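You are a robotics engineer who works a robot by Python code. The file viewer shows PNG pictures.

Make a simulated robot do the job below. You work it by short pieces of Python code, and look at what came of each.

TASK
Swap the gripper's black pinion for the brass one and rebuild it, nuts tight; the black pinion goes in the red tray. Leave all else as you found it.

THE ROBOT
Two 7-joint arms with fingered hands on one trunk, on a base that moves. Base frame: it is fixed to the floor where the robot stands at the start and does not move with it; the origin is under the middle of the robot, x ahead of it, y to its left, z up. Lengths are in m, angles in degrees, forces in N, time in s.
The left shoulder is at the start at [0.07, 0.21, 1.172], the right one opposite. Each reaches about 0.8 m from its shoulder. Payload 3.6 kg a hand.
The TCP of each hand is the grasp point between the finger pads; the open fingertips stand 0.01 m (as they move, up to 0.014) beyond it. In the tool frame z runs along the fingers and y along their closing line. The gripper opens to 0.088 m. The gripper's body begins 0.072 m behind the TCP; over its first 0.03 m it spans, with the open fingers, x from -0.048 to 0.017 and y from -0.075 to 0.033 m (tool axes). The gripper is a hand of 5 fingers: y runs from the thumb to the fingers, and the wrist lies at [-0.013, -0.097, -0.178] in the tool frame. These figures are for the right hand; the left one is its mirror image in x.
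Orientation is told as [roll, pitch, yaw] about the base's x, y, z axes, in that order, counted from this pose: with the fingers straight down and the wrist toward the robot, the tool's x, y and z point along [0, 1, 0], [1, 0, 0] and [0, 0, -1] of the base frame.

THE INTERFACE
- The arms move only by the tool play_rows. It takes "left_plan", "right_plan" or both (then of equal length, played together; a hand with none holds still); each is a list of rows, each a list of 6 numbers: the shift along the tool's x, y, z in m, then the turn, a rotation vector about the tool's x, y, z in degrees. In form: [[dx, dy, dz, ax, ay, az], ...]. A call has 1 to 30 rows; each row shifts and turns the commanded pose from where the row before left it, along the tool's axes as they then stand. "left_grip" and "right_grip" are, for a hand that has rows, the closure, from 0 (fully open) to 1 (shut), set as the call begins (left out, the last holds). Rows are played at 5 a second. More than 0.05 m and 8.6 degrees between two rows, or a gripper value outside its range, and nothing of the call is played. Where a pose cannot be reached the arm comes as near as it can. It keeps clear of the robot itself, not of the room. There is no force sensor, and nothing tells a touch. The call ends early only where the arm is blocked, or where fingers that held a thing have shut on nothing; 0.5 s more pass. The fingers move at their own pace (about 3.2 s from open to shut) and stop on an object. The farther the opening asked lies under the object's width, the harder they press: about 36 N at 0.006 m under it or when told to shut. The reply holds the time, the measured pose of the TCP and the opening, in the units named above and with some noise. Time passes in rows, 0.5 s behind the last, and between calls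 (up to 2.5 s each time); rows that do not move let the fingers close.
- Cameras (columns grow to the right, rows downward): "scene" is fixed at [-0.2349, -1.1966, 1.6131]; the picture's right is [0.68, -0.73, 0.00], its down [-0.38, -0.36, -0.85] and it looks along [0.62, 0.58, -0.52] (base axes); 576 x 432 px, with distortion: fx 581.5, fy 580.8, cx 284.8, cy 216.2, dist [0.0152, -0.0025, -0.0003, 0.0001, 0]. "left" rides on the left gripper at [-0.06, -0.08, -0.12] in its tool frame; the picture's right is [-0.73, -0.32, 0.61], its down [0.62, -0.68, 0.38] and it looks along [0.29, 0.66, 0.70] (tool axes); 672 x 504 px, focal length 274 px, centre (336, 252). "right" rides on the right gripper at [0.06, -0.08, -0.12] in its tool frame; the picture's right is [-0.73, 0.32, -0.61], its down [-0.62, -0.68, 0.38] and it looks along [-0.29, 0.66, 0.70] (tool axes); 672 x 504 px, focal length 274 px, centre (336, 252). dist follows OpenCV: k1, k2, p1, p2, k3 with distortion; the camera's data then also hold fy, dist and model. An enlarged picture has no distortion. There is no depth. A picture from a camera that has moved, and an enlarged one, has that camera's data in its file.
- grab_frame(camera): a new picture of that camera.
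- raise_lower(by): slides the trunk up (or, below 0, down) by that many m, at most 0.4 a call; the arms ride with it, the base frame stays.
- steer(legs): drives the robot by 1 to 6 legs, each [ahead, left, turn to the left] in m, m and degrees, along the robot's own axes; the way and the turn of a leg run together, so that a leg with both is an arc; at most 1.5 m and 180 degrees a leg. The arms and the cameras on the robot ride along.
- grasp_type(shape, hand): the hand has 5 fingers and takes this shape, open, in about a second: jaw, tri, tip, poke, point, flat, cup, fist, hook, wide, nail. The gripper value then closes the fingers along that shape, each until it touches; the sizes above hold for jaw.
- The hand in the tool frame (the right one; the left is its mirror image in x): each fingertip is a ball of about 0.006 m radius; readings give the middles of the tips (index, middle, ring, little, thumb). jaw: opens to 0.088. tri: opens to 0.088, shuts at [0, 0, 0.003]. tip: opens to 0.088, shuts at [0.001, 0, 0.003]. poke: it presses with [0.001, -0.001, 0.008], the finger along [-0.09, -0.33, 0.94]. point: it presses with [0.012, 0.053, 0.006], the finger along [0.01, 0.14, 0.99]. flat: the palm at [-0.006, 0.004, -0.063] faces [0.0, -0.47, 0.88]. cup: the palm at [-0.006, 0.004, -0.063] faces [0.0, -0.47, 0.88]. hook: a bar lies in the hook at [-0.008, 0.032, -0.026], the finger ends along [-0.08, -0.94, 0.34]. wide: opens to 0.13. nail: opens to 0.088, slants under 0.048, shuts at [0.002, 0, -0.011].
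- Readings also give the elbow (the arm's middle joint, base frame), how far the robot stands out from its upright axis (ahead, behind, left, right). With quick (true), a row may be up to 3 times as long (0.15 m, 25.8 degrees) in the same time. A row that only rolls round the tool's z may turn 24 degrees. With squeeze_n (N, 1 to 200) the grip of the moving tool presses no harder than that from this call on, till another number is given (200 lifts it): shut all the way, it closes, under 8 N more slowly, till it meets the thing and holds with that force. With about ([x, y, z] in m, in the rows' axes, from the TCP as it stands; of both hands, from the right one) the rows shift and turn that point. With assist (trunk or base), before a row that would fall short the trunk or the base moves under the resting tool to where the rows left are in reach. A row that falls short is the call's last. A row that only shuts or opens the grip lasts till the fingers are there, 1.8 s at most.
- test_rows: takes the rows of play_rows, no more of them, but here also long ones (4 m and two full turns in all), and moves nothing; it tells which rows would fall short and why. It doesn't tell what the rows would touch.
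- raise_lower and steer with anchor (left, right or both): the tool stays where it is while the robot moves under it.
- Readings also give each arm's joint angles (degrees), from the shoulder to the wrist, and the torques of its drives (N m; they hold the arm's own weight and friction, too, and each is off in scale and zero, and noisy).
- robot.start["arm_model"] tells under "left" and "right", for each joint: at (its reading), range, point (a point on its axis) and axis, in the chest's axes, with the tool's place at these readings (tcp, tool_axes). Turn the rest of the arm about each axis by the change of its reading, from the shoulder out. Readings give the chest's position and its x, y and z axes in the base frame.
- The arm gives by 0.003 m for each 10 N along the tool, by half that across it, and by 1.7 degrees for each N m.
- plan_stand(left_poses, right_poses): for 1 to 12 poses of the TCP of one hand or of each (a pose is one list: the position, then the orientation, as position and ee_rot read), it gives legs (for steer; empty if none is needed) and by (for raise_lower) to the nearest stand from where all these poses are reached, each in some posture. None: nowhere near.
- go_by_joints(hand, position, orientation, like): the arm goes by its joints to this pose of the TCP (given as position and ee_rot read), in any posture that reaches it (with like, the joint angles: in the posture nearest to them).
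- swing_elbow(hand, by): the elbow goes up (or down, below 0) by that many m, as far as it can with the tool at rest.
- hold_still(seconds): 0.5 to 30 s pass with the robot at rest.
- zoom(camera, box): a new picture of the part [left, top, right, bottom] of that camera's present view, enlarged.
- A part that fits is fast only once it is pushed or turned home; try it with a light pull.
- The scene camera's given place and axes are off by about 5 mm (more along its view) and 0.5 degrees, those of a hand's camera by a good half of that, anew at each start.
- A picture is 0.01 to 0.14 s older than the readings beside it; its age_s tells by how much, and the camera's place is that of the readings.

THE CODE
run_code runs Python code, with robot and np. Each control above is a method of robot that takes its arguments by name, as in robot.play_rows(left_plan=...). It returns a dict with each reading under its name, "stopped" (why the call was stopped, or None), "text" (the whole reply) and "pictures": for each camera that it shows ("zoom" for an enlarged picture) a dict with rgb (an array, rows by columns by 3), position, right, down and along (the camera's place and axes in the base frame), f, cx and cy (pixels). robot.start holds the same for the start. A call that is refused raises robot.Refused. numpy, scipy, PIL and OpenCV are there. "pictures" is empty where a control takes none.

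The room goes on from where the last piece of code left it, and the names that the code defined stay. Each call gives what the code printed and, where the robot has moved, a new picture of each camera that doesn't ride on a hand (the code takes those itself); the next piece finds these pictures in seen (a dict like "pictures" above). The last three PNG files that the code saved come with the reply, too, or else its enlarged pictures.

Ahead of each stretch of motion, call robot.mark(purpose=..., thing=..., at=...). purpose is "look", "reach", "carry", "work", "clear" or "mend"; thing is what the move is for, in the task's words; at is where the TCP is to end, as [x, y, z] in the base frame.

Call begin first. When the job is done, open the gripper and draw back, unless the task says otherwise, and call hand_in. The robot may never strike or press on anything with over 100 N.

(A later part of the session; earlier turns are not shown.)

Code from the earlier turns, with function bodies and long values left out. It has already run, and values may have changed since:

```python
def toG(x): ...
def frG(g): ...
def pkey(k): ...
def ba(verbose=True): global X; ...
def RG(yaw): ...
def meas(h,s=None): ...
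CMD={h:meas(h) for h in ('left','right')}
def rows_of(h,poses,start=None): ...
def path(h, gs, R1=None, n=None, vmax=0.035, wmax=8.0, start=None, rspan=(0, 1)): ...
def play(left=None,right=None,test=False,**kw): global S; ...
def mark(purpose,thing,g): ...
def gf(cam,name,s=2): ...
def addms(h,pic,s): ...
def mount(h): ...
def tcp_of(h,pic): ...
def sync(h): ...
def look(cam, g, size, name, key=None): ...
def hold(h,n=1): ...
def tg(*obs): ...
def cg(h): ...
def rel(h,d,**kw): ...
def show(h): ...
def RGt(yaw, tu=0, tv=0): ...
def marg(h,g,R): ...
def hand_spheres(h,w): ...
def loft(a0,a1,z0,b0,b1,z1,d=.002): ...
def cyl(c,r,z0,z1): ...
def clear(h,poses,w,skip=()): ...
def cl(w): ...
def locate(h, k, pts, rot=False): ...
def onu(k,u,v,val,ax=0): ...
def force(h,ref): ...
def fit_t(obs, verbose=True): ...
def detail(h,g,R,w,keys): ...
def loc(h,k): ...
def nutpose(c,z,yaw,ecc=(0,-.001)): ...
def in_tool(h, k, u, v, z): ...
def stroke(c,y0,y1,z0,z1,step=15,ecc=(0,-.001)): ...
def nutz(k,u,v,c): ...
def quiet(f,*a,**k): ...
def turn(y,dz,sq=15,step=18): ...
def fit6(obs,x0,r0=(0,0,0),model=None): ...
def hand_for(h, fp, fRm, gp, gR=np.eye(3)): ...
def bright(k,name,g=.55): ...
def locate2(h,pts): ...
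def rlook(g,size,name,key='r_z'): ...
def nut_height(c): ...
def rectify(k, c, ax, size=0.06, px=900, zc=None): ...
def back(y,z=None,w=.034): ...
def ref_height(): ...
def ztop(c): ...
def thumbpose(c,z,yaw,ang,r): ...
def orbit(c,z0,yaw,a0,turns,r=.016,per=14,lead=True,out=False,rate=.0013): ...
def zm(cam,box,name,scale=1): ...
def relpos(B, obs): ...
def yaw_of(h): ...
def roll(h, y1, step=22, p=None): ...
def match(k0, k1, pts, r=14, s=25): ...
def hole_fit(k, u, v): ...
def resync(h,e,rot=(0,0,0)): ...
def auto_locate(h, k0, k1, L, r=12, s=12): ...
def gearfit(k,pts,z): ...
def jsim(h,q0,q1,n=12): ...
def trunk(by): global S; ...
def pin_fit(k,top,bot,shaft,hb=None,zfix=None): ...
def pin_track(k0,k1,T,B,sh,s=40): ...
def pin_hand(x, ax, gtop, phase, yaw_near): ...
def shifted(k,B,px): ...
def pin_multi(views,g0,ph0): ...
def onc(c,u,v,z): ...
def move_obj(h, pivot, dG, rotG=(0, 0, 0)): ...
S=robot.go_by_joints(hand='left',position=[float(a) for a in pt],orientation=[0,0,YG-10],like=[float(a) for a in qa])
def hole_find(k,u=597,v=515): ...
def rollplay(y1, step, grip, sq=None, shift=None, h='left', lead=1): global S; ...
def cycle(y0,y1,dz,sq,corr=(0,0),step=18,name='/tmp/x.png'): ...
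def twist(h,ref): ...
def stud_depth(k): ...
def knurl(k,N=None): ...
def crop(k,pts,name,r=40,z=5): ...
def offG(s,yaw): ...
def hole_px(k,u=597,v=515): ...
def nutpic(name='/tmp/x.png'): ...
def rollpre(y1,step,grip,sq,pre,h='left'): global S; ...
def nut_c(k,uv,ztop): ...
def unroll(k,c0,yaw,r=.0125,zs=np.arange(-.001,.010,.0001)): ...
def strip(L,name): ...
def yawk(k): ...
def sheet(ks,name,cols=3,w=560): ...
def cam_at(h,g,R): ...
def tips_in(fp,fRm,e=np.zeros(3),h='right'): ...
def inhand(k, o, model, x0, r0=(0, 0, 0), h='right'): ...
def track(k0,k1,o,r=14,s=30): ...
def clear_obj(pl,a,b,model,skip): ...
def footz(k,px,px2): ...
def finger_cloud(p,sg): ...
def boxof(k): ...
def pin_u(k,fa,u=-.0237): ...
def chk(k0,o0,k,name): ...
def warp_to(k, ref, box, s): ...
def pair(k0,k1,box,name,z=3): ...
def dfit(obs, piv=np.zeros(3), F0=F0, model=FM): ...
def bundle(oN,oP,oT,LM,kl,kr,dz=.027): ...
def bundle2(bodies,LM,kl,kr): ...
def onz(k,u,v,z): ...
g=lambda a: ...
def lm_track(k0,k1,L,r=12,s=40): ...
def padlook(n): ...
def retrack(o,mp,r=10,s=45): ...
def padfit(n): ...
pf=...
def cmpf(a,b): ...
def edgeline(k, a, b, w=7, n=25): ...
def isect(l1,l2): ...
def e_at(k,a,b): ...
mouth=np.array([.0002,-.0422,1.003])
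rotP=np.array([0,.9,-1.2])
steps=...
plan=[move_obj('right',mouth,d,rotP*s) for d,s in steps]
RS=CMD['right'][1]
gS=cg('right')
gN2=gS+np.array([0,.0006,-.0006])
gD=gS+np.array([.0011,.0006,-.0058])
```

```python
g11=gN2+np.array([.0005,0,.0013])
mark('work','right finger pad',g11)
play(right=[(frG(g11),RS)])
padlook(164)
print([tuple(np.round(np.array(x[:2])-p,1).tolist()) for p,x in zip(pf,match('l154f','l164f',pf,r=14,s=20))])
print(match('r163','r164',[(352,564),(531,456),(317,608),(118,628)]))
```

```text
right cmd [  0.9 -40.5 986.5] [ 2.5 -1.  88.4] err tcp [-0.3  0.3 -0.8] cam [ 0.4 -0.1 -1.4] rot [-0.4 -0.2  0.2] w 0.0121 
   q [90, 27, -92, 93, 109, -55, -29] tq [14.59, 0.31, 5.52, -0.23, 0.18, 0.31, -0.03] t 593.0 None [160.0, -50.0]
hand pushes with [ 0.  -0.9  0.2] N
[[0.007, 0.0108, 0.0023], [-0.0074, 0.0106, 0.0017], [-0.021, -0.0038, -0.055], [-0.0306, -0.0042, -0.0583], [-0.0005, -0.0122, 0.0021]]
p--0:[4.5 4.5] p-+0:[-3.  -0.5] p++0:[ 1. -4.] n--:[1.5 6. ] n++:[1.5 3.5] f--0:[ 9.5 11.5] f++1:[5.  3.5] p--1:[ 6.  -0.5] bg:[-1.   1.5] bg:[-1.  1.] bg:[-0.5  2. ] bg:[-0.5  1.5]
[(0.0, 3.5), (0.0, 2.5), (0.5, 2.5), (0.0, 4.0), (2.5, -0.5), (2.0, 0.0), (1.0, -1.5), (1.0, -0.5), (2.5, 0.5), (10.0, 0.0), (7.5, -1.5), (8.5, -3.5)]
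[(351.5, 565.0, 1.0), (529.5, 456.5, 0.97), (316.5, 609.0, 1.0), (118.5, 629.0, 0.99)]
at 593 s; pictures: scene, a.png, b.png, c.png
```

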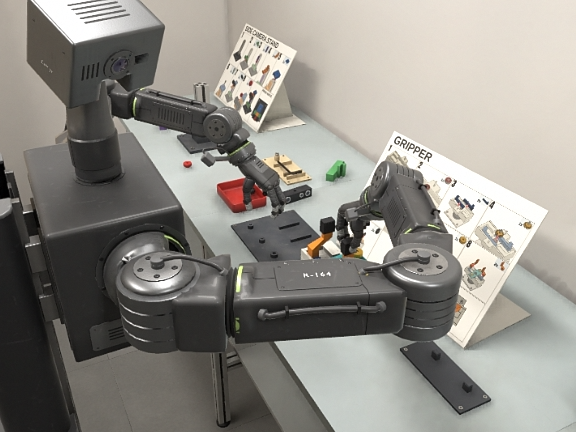

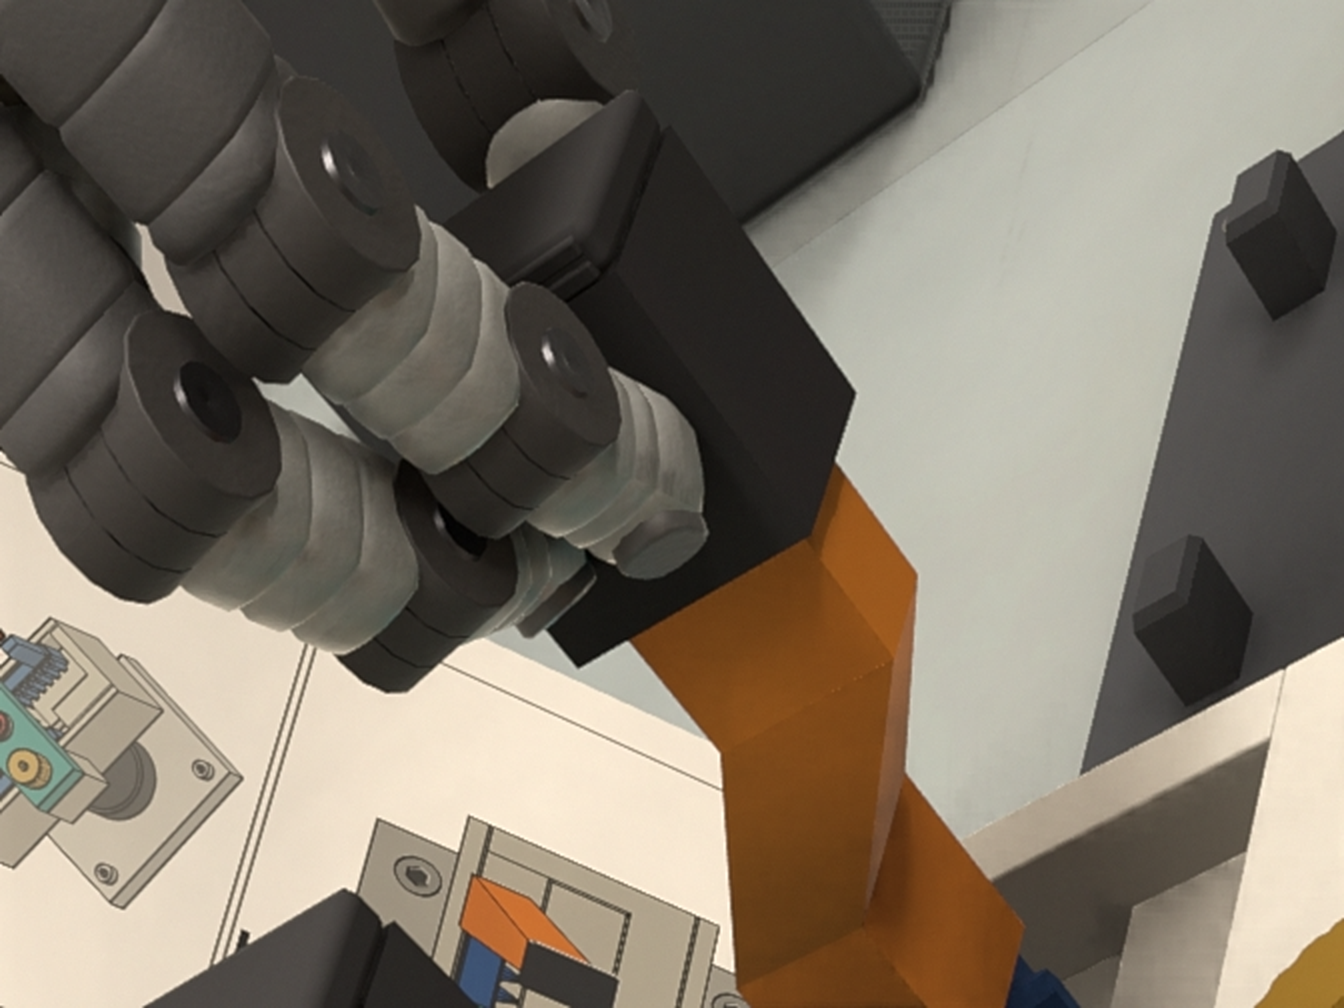

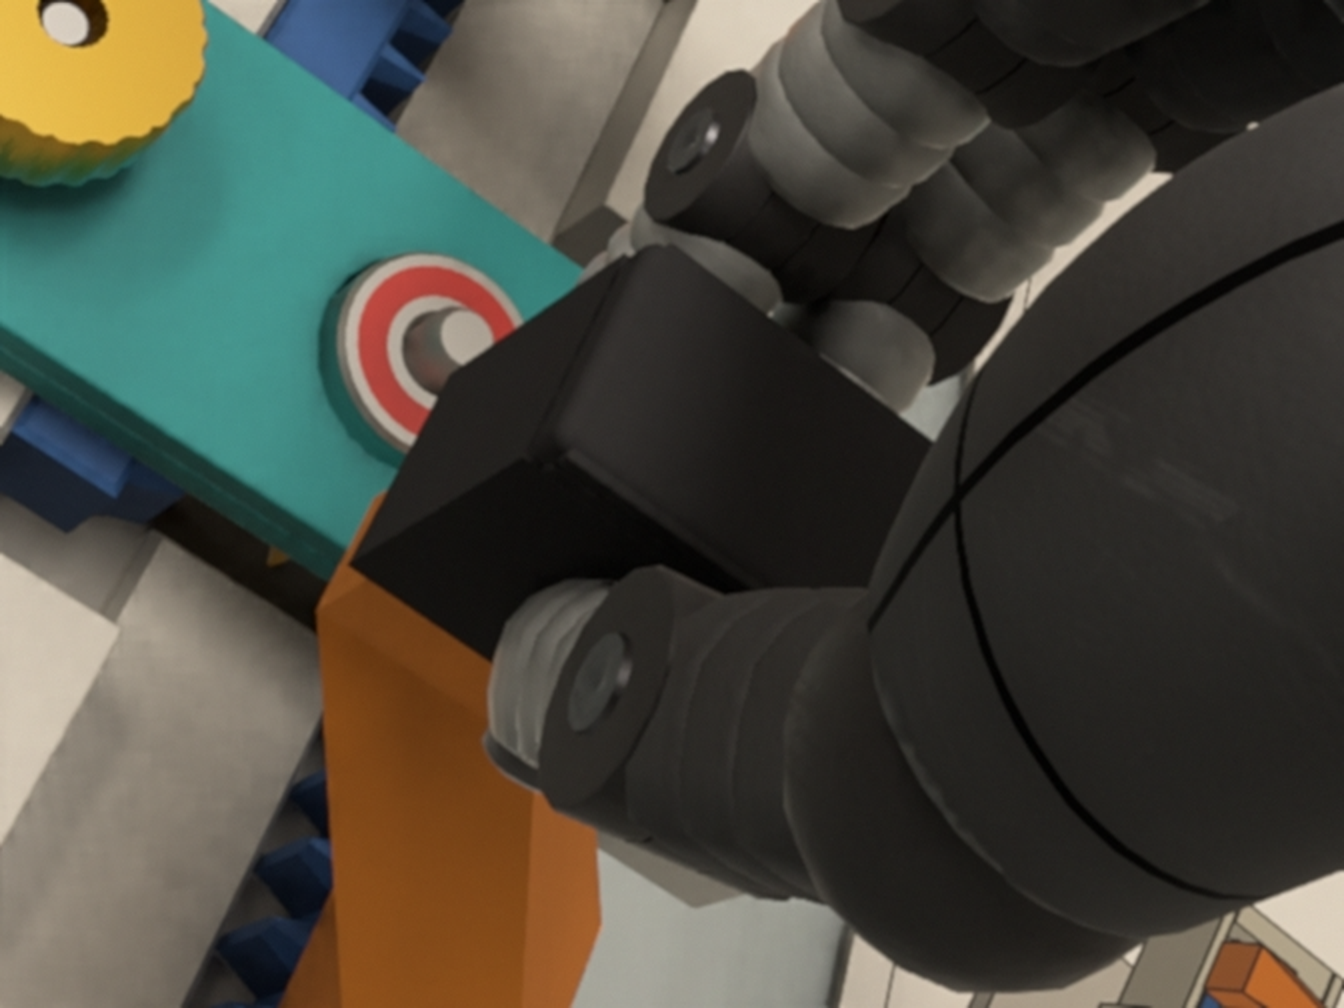

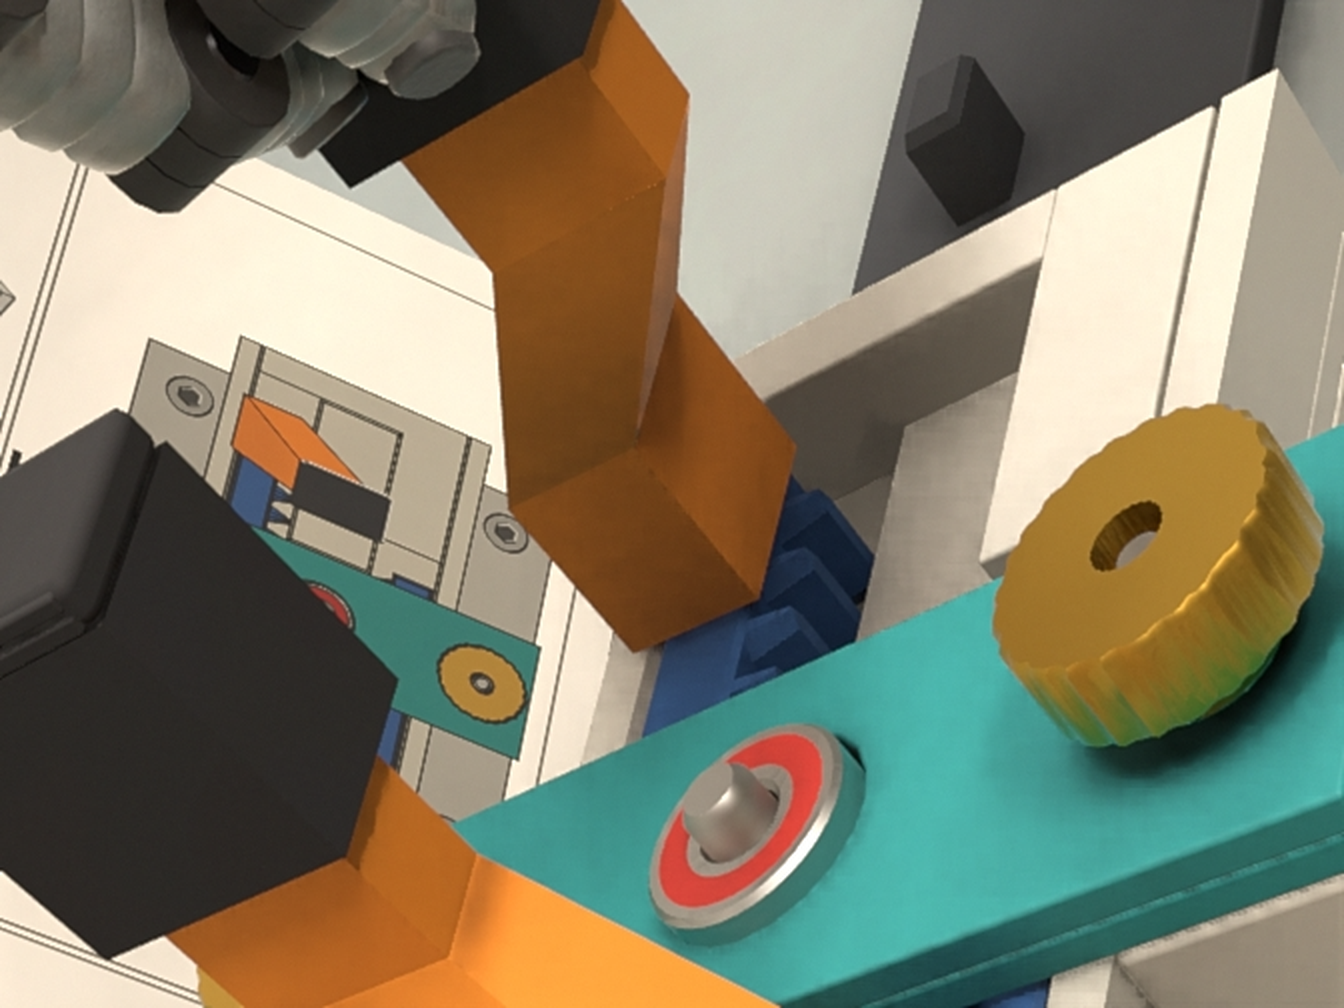

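```python
g12=g11+np.array([0,0,.0008])
mark('work','right finger pad',g12)
play(right=[(frG(g12),RS)])
padlook(165)
print([tuple(np.round(np.array(x[:2])-p,1).tolist()) for p,x in zip(pf,match('l154f','l165f',pf,r=14,s=20))])
print(match('r163','r165',[(352,564),(531,456),(317,608),(118,628)]))
```

```text
right cmd [  0.9 -40.5 987.3] [ 2.5 -1.  88.4] err tcp [ 1.9  0.4 -0.5] cam [ 0.1 -0.7 -1.3] rot [-0.4 -0.2  0.2] w 0.0114 
   q [90, 28, -92, 93, 109, -55, -29] tq [15.34, -0.26, 6.25, -0.5, 0.37, 0.33, -0.03] t 593.5 None [160.0, -50.0]
hand pushes with [-0.4 -1.3  2.2] N
[[0.007, 0.0108, 0.0023], [-0.0074, 0.0106, 0.0017], [-0.021, -0.0038, -0.055], [-0.0306, -0.0042, -0.0583], [-0.0005, -0.0122, 0.0021]]
p--0:[-6.  2.] p-+0:[-15.5  -2. ] p++0:[-11.5  -8.5] n--:[-3.5  2.5] n++:[-1.5  2. ] f--0:[15.  7.] f++1:[8.5 2.5] p--1:[-3.5 -4.5] bg:[ 0.  -0.5] bg:[ 0.5 -0.5] bg:[ 0.  -0.5] bg:[ 0.  -0.5]
[(2.5, -1.0), (1.5, -1.0), (1.0, 0.0), (1.5, -1.0), (8.0, -5.5), (6.5, -4.0), (5.5, -6.0), (7.0, -5.5), (6.5, -4.0), (5.5, -3.0), (4.5, -3.0), (-4.0, -8.0)]
[(349.5, 564.5, 0.92), (525.0, 457.0, 0.92), (310.5, 605.0, 1.0), (108.0, 631.5, 0.99)]
at 594 s; pictures: scene, a.png, b.png, c.png
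```

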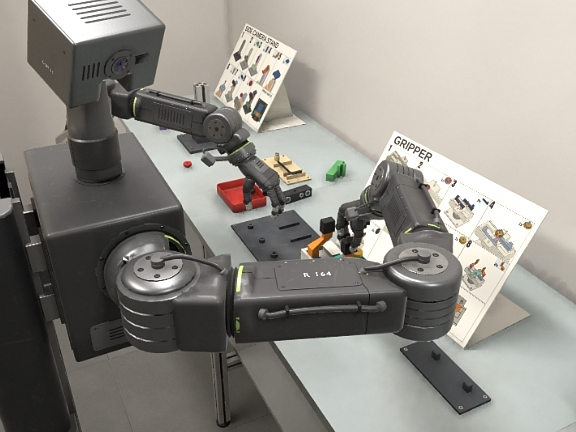

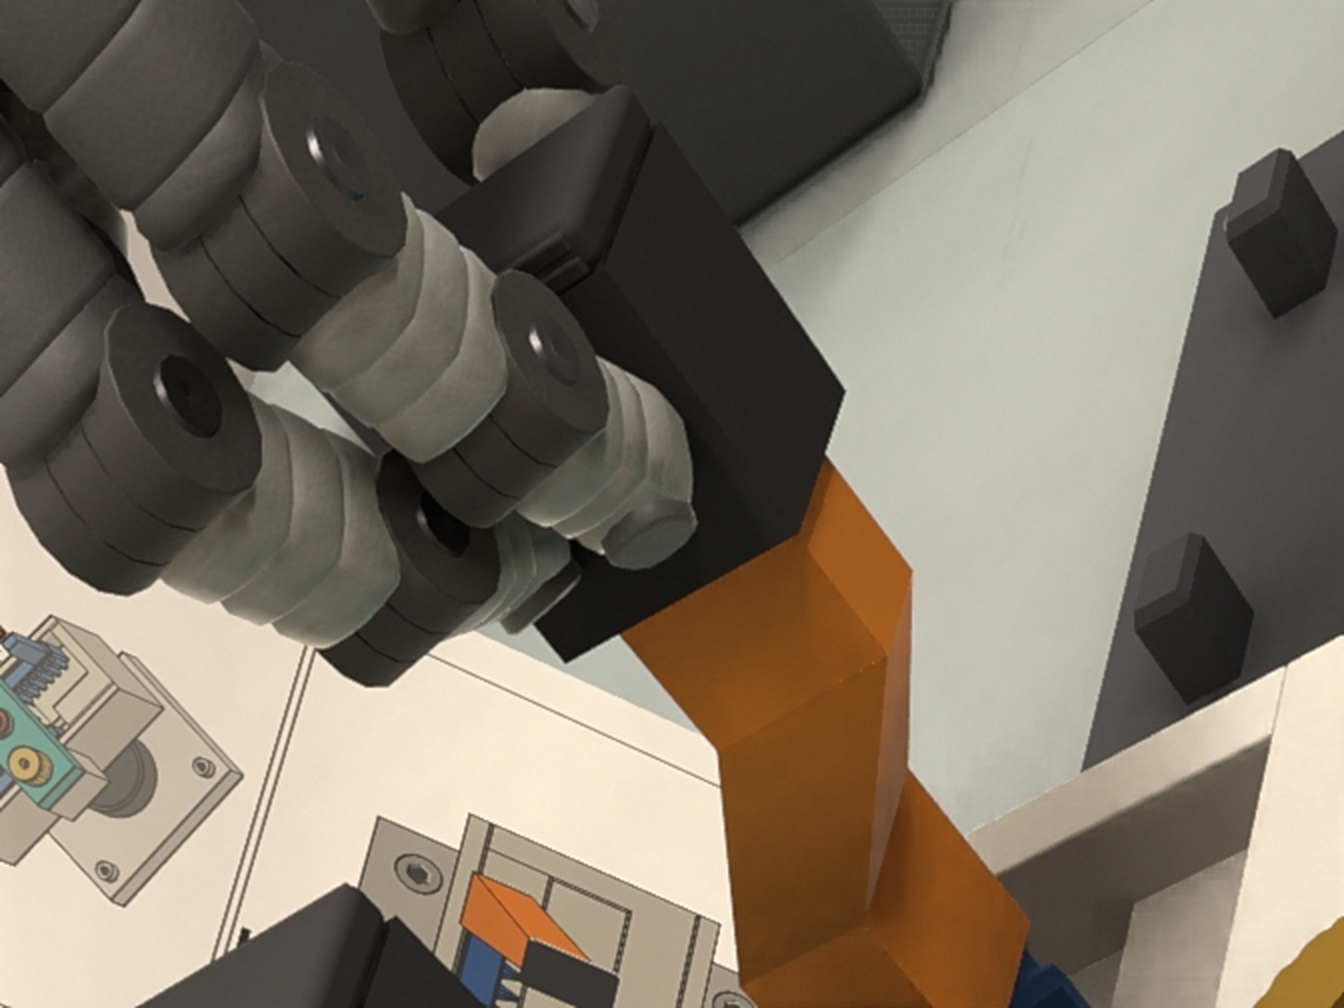

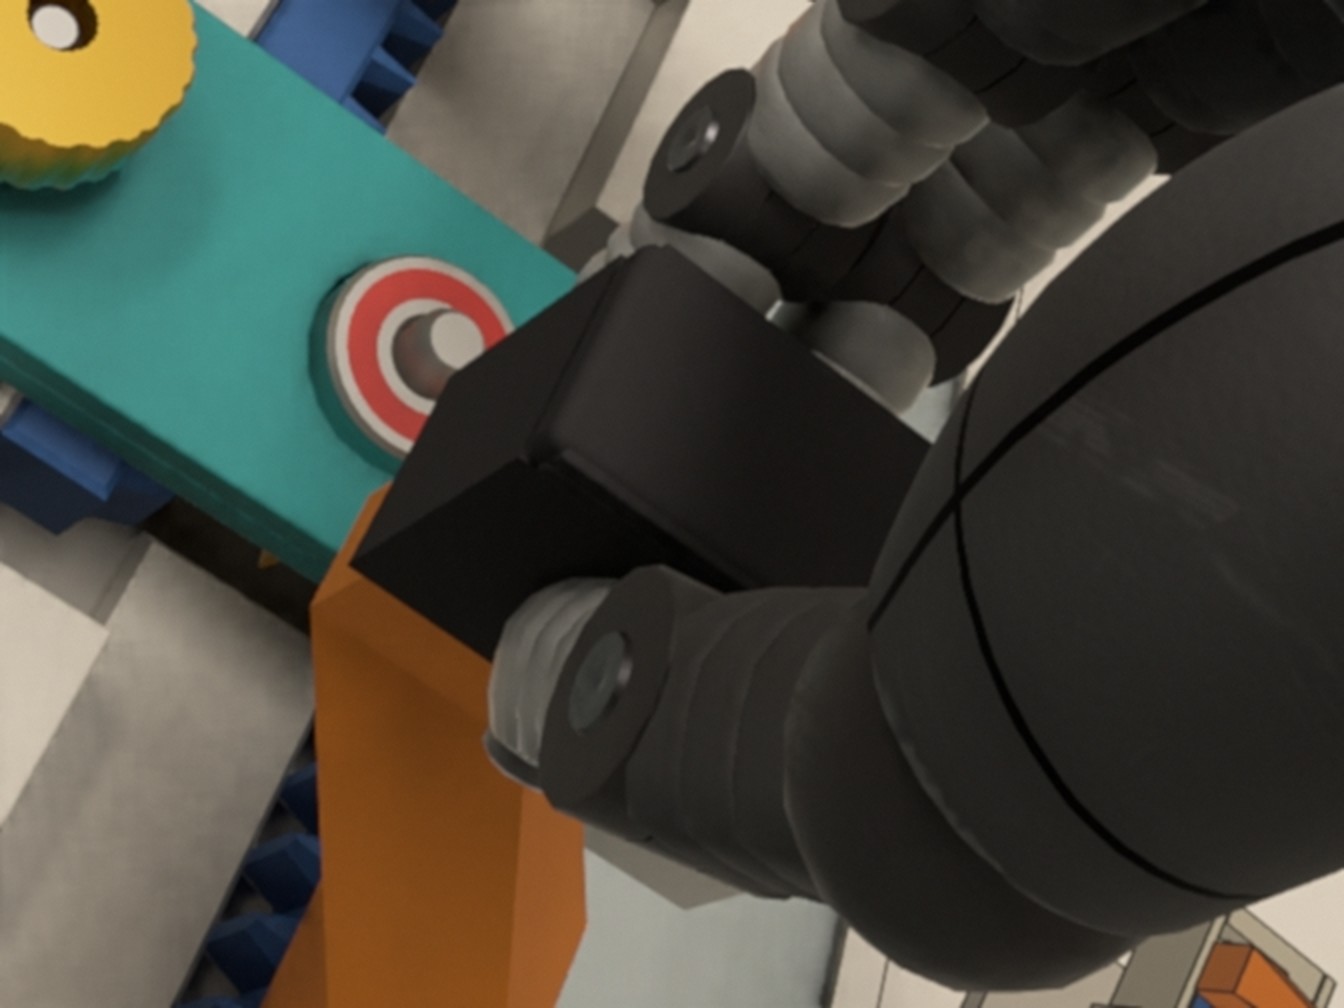

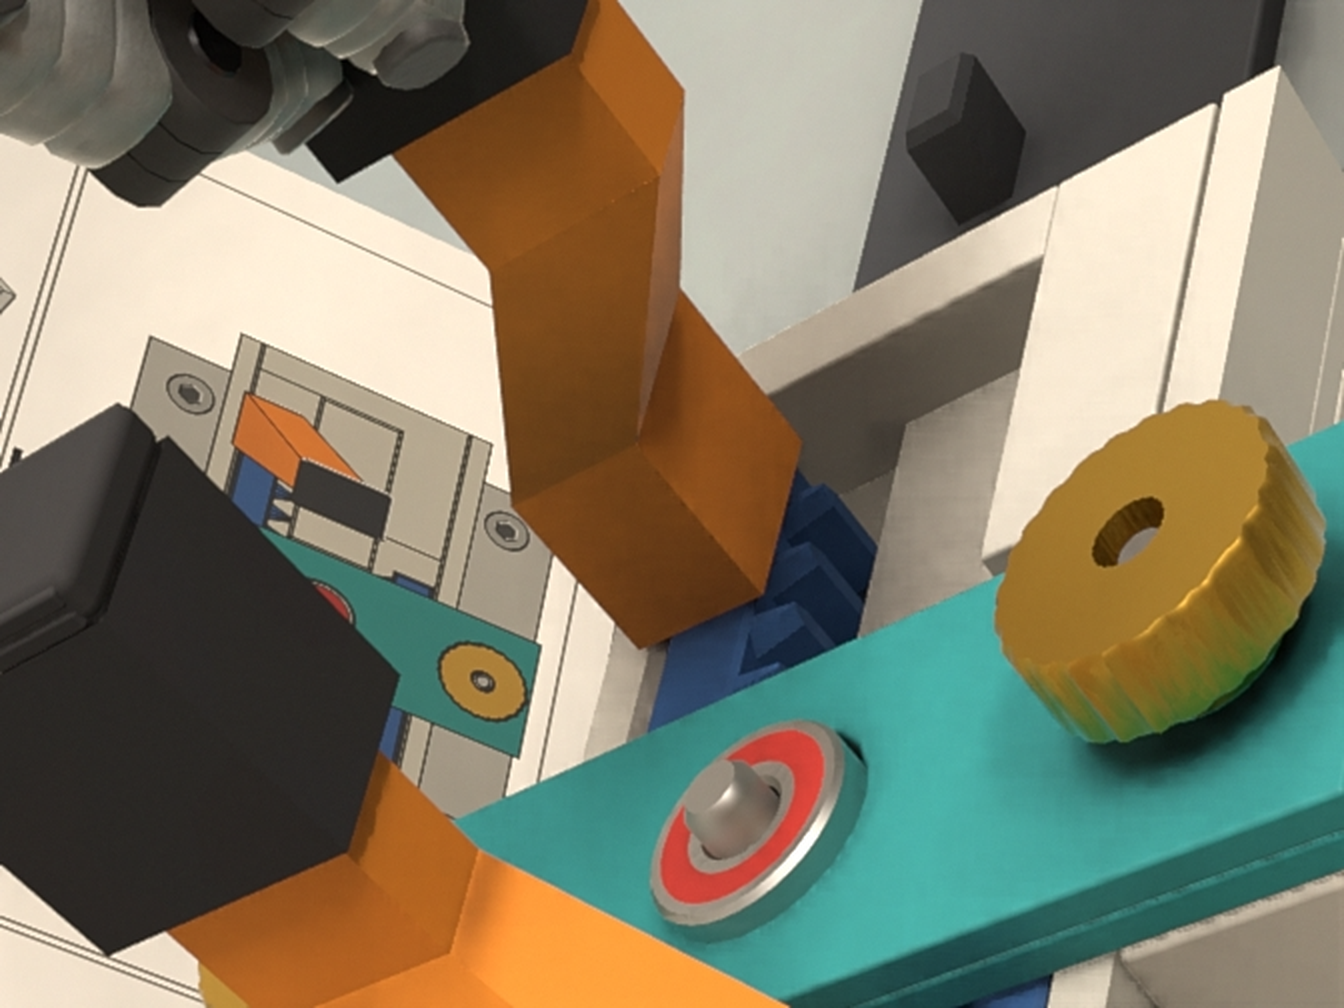

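```python
gN3=np.array([.0012,-.0405,.9848]); gD=np.array([.003,-.0405,.9778])
mark('work','right finger pad',gN3)
play(right=[(frG(x),RS) for x in (g12*.6+gD*.4,g12*.2+gD*.8,gD,gD,(gD+gN3)/2,gN3)])
padlook(166)
print([tuple(np.round(np.array(x[:2])-p,1).tolist()) for p,x in zip(pf,match('l154f','l166f',pf,r=14,s=20))])
print(match('r163','r166',[(352,564),(531,456),(317,608),(118,628)]))
# plan the way out
gE=np.array([-.06,-.22,1.05]); RE=RG(45)
out=path('right',[gN3+[0,0,.045],gN3+[0,-.01,.075],gE],RE,rspan=(.3,1),vmax=.03)
clear('right',out,.04); play(right=out,test=True)
print(np.round([toG(p)*1000 for p,_ in out]))
```

```text
right cmd [  1.2 -40.5 984.8] [ 2.5 -1.  88.4] err tcp [ 0.6 -0.3  0.6] cam [-0.2 -1.1  0.5] rot [-0.4 -0.2  0.2] w 0.0125 
   q [90, 27, -91, 92, 109, -55, -30] tq [13.36, 0.69, 4.37, -0.56, -0.15, 0.2, -0.06] t 595.0 None [160.0, -50.0]
hand pushes with [ 1.  -0.7 -3. ] N
[[0.0078, 0.0103, 0.0033], [-0.009, 0.0105, 0.0026], [-0.021, -0.0038, -0.055], [-0.0306, -0.0042, -0.0583], [-0.0005, -0.0122, 0.0021]]
p--0:[-7.5  4. ] p-+0:[-18.    3.5] p++0:[-7. -1.] n--:[-6.  6.] n++:[-4.5  4.5] f--0:[13.   9.5] f++1:[6. 2.] p--1:[-12.    3.5] bg:[-1.5 -1. ] bg:[-1.5 -1. ] bg:[-1.5 -1. ] bg:[-1.5 -1. ]
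[(-0.5, -1.0), (-0.5, -1.5), (-1.5, -0.5), (-1.5, -1.0), (6.0, -3.0), (4.5, -1.5), (4.0, -2.5), (4.5, -3.0), (5.0, -1.5), (2.5, 0.0), (2.0, 0.0), (0.0, 0.0)]
[(354.0, 553.0, 0.94), (541.5, 445.0, 0.91), (315.0, 596.5, 0.99), (108.5, 624.0, 0.98)]
8:fR/thumb0 17:fR/thumb0 41:fR/middle0 44:fR/middle0 52:fR/index0 69:fR/index0 91:fR/index0 114:fR/index0 135:fR/index0 146:fR/index0
10 every row is in reach
right fingertips at the last pose, as now bent (base frame): [[0.418, -0.789, 1.047], [0.425, -0.804, 1.047], [0.416, -0.821, 1.105], [0.42, -0.83, 1.109], [0.399, -0.806, 1.048]]
[[   1.  -41.  997.]
 [   1.  -42. 1020.]
 [   0.  -49. 1048.]
 [  -9.  -76. 1053.]
 [ -18. -104. 1054.]
 [ -28. -131. 1054.]
 [ -38. -159. 1053.]
 [ -48. -187. 1052.]
 [ -56. -209. 1051.]
 [ -60. -220. 1050.]]
at 595 s; pictures: scene, a.png, b.png, c.png
```

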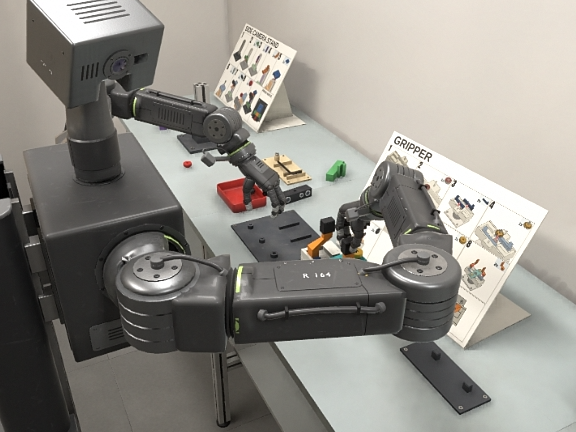

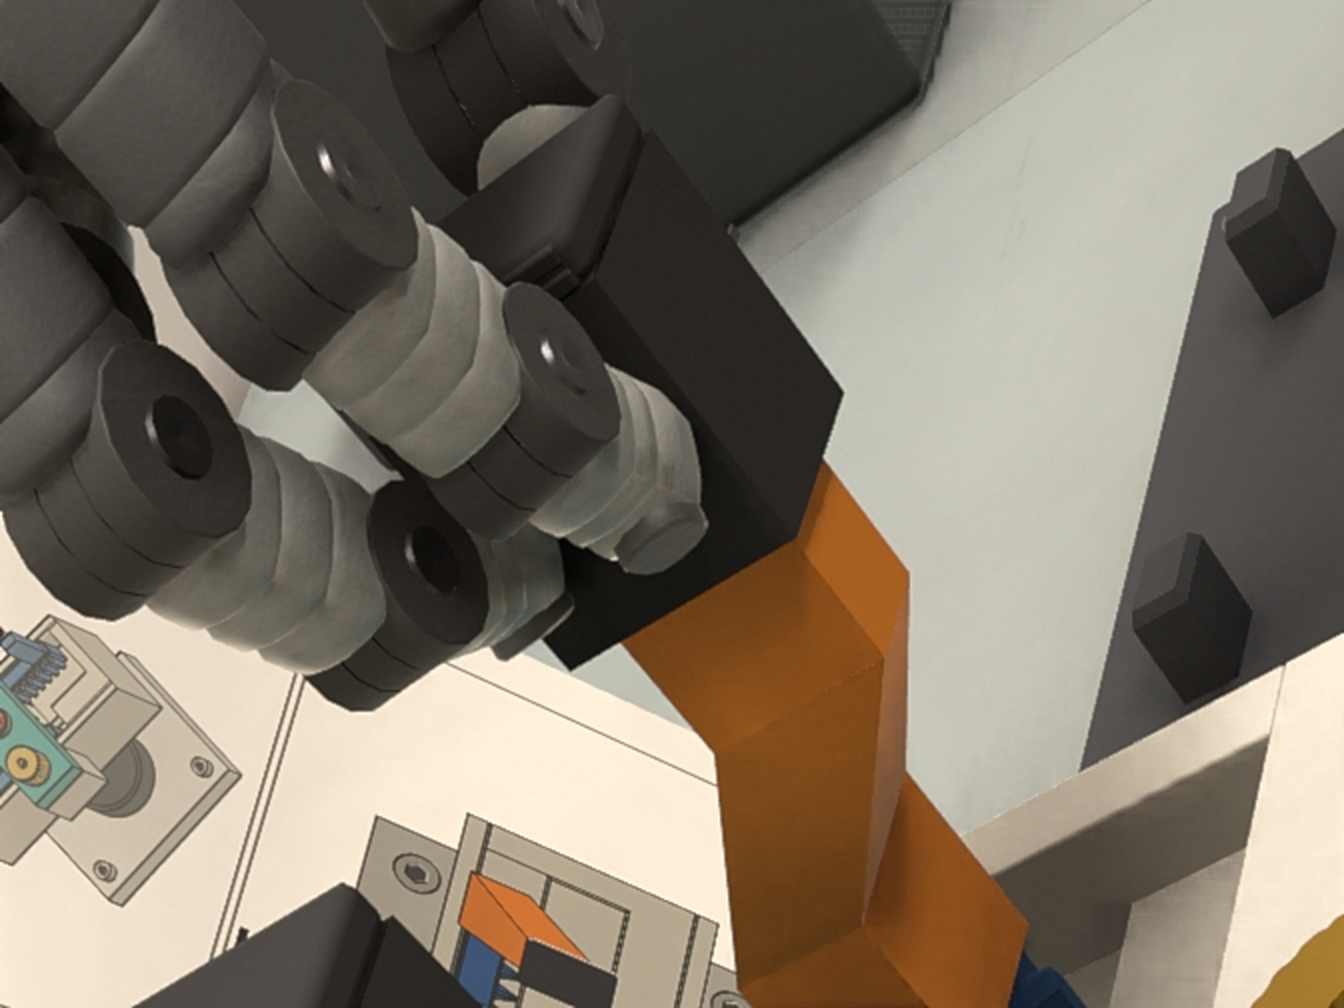

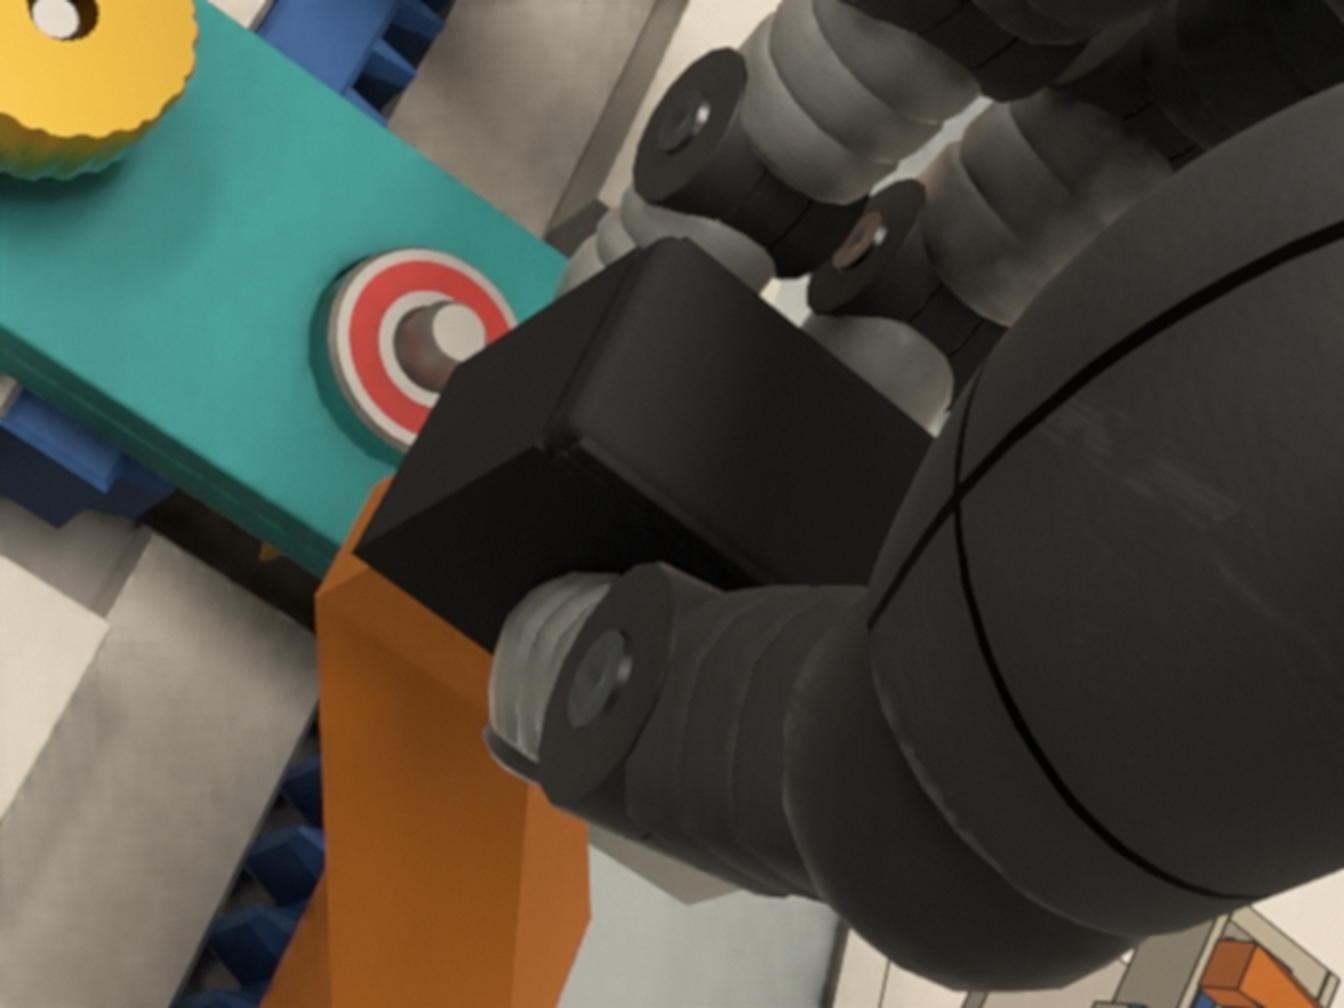

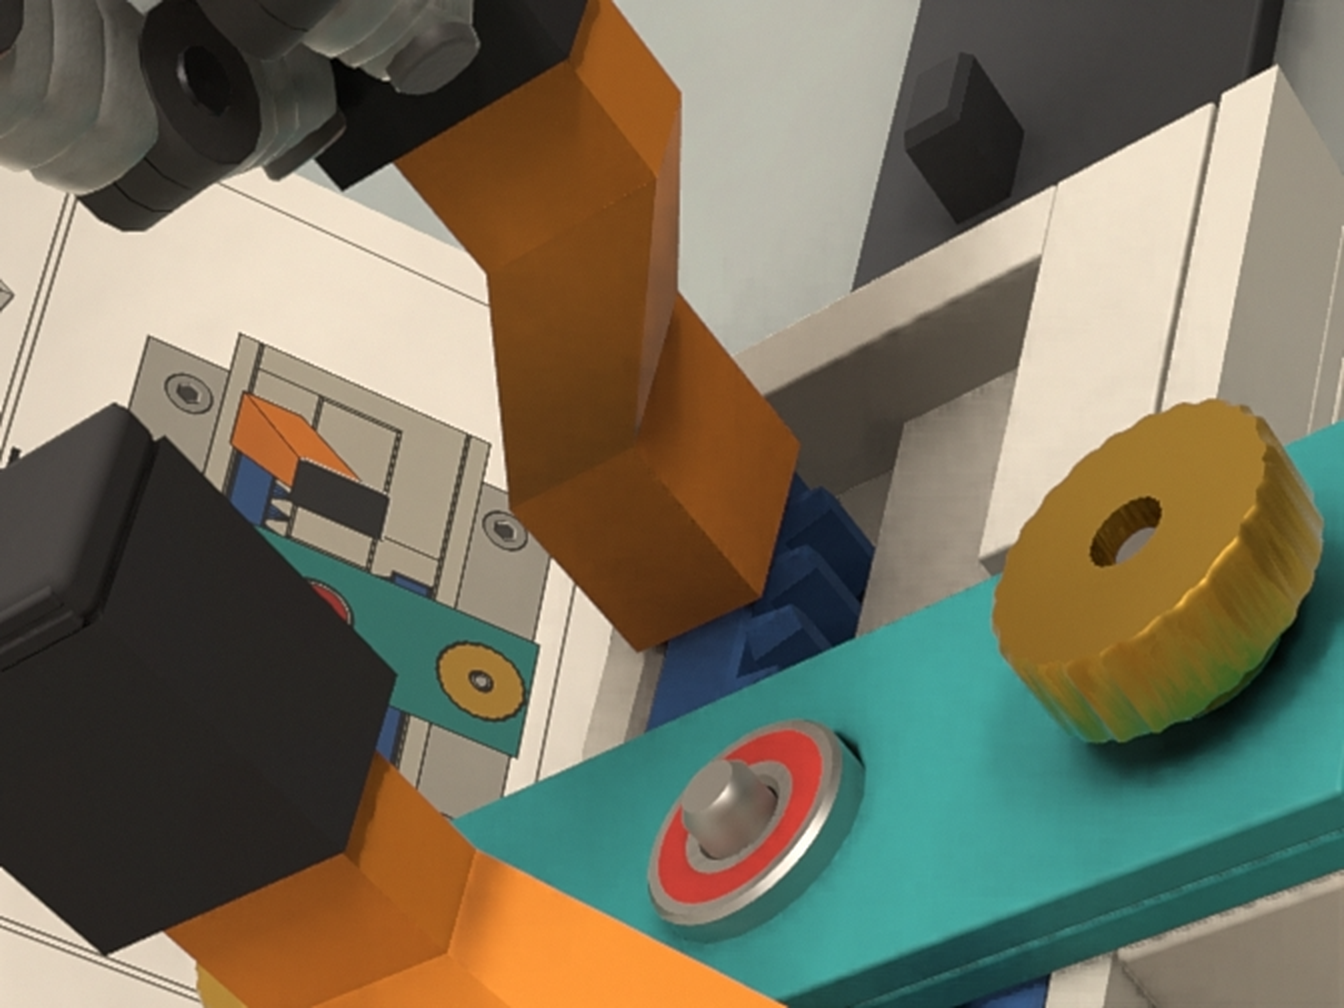

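```python
mark('clear','right finger pad',gE)
play(right=hold('right',1),right_grip=cl(.036))
padlook(167)
print([tuple(np.round(np.array(x[:2])-p,1).tolist()) for p,x in zip(pf,match('l154f','l167f',pf,r=14,s=20))])
```

```text
right cmd [  1.2 -40.5 984.8] [ 2.5 -1.  88.4] err tcp [-0.2 -0.1 -2.4] cam [-0.4 -0.3 -0.9] rot [-0.5 -0.2  0.2] w 0.0359 
   q [89, 28, -91, 92, 109, -55, -29] tq [14.61, 0.0, 5.8, -0.38, 0.31, 0.36, -0.03] t 596.9 None [160.0, -50.0]
hand pushes with [-0.3 -0.6  0.8] N
[[0.0066, 0.0242, 0.0032], [-0.0078, 0.0236, 0.003], [-0.021, -0.0061, -0.047], [-0.0304, -0.0063, -0.0528], [-0.0001, -0.0252, 0.0023]]
p--0:[-4.5  3.5] p-+0:[-14.5   3.5] p++0:[30.5 36.5] n--:[-4.  6.] n++:[-2.  5.] f--0:[14.5 11. ] f++1:[7.5 3. ] p--1:[-8.5  4.5] bg:[-0.5  0.5] bg:[0.  0.5] bg:[0.  0.5] bg:[0.  0.5]
[(1.0, 0.5), (0.5, 0.5), (0.5, 0.5), (1.0, 0.5), (7.5, -2.5), (6.0, -0.5), (5.5, -2.0), (6.5, -1.0), (7.0, 0.0), (5.0, 0.5), (4.5, 1.0), (-8.5, 11.0)]
at 597 s; pictures: scene, a.png, b.png, c.png
```

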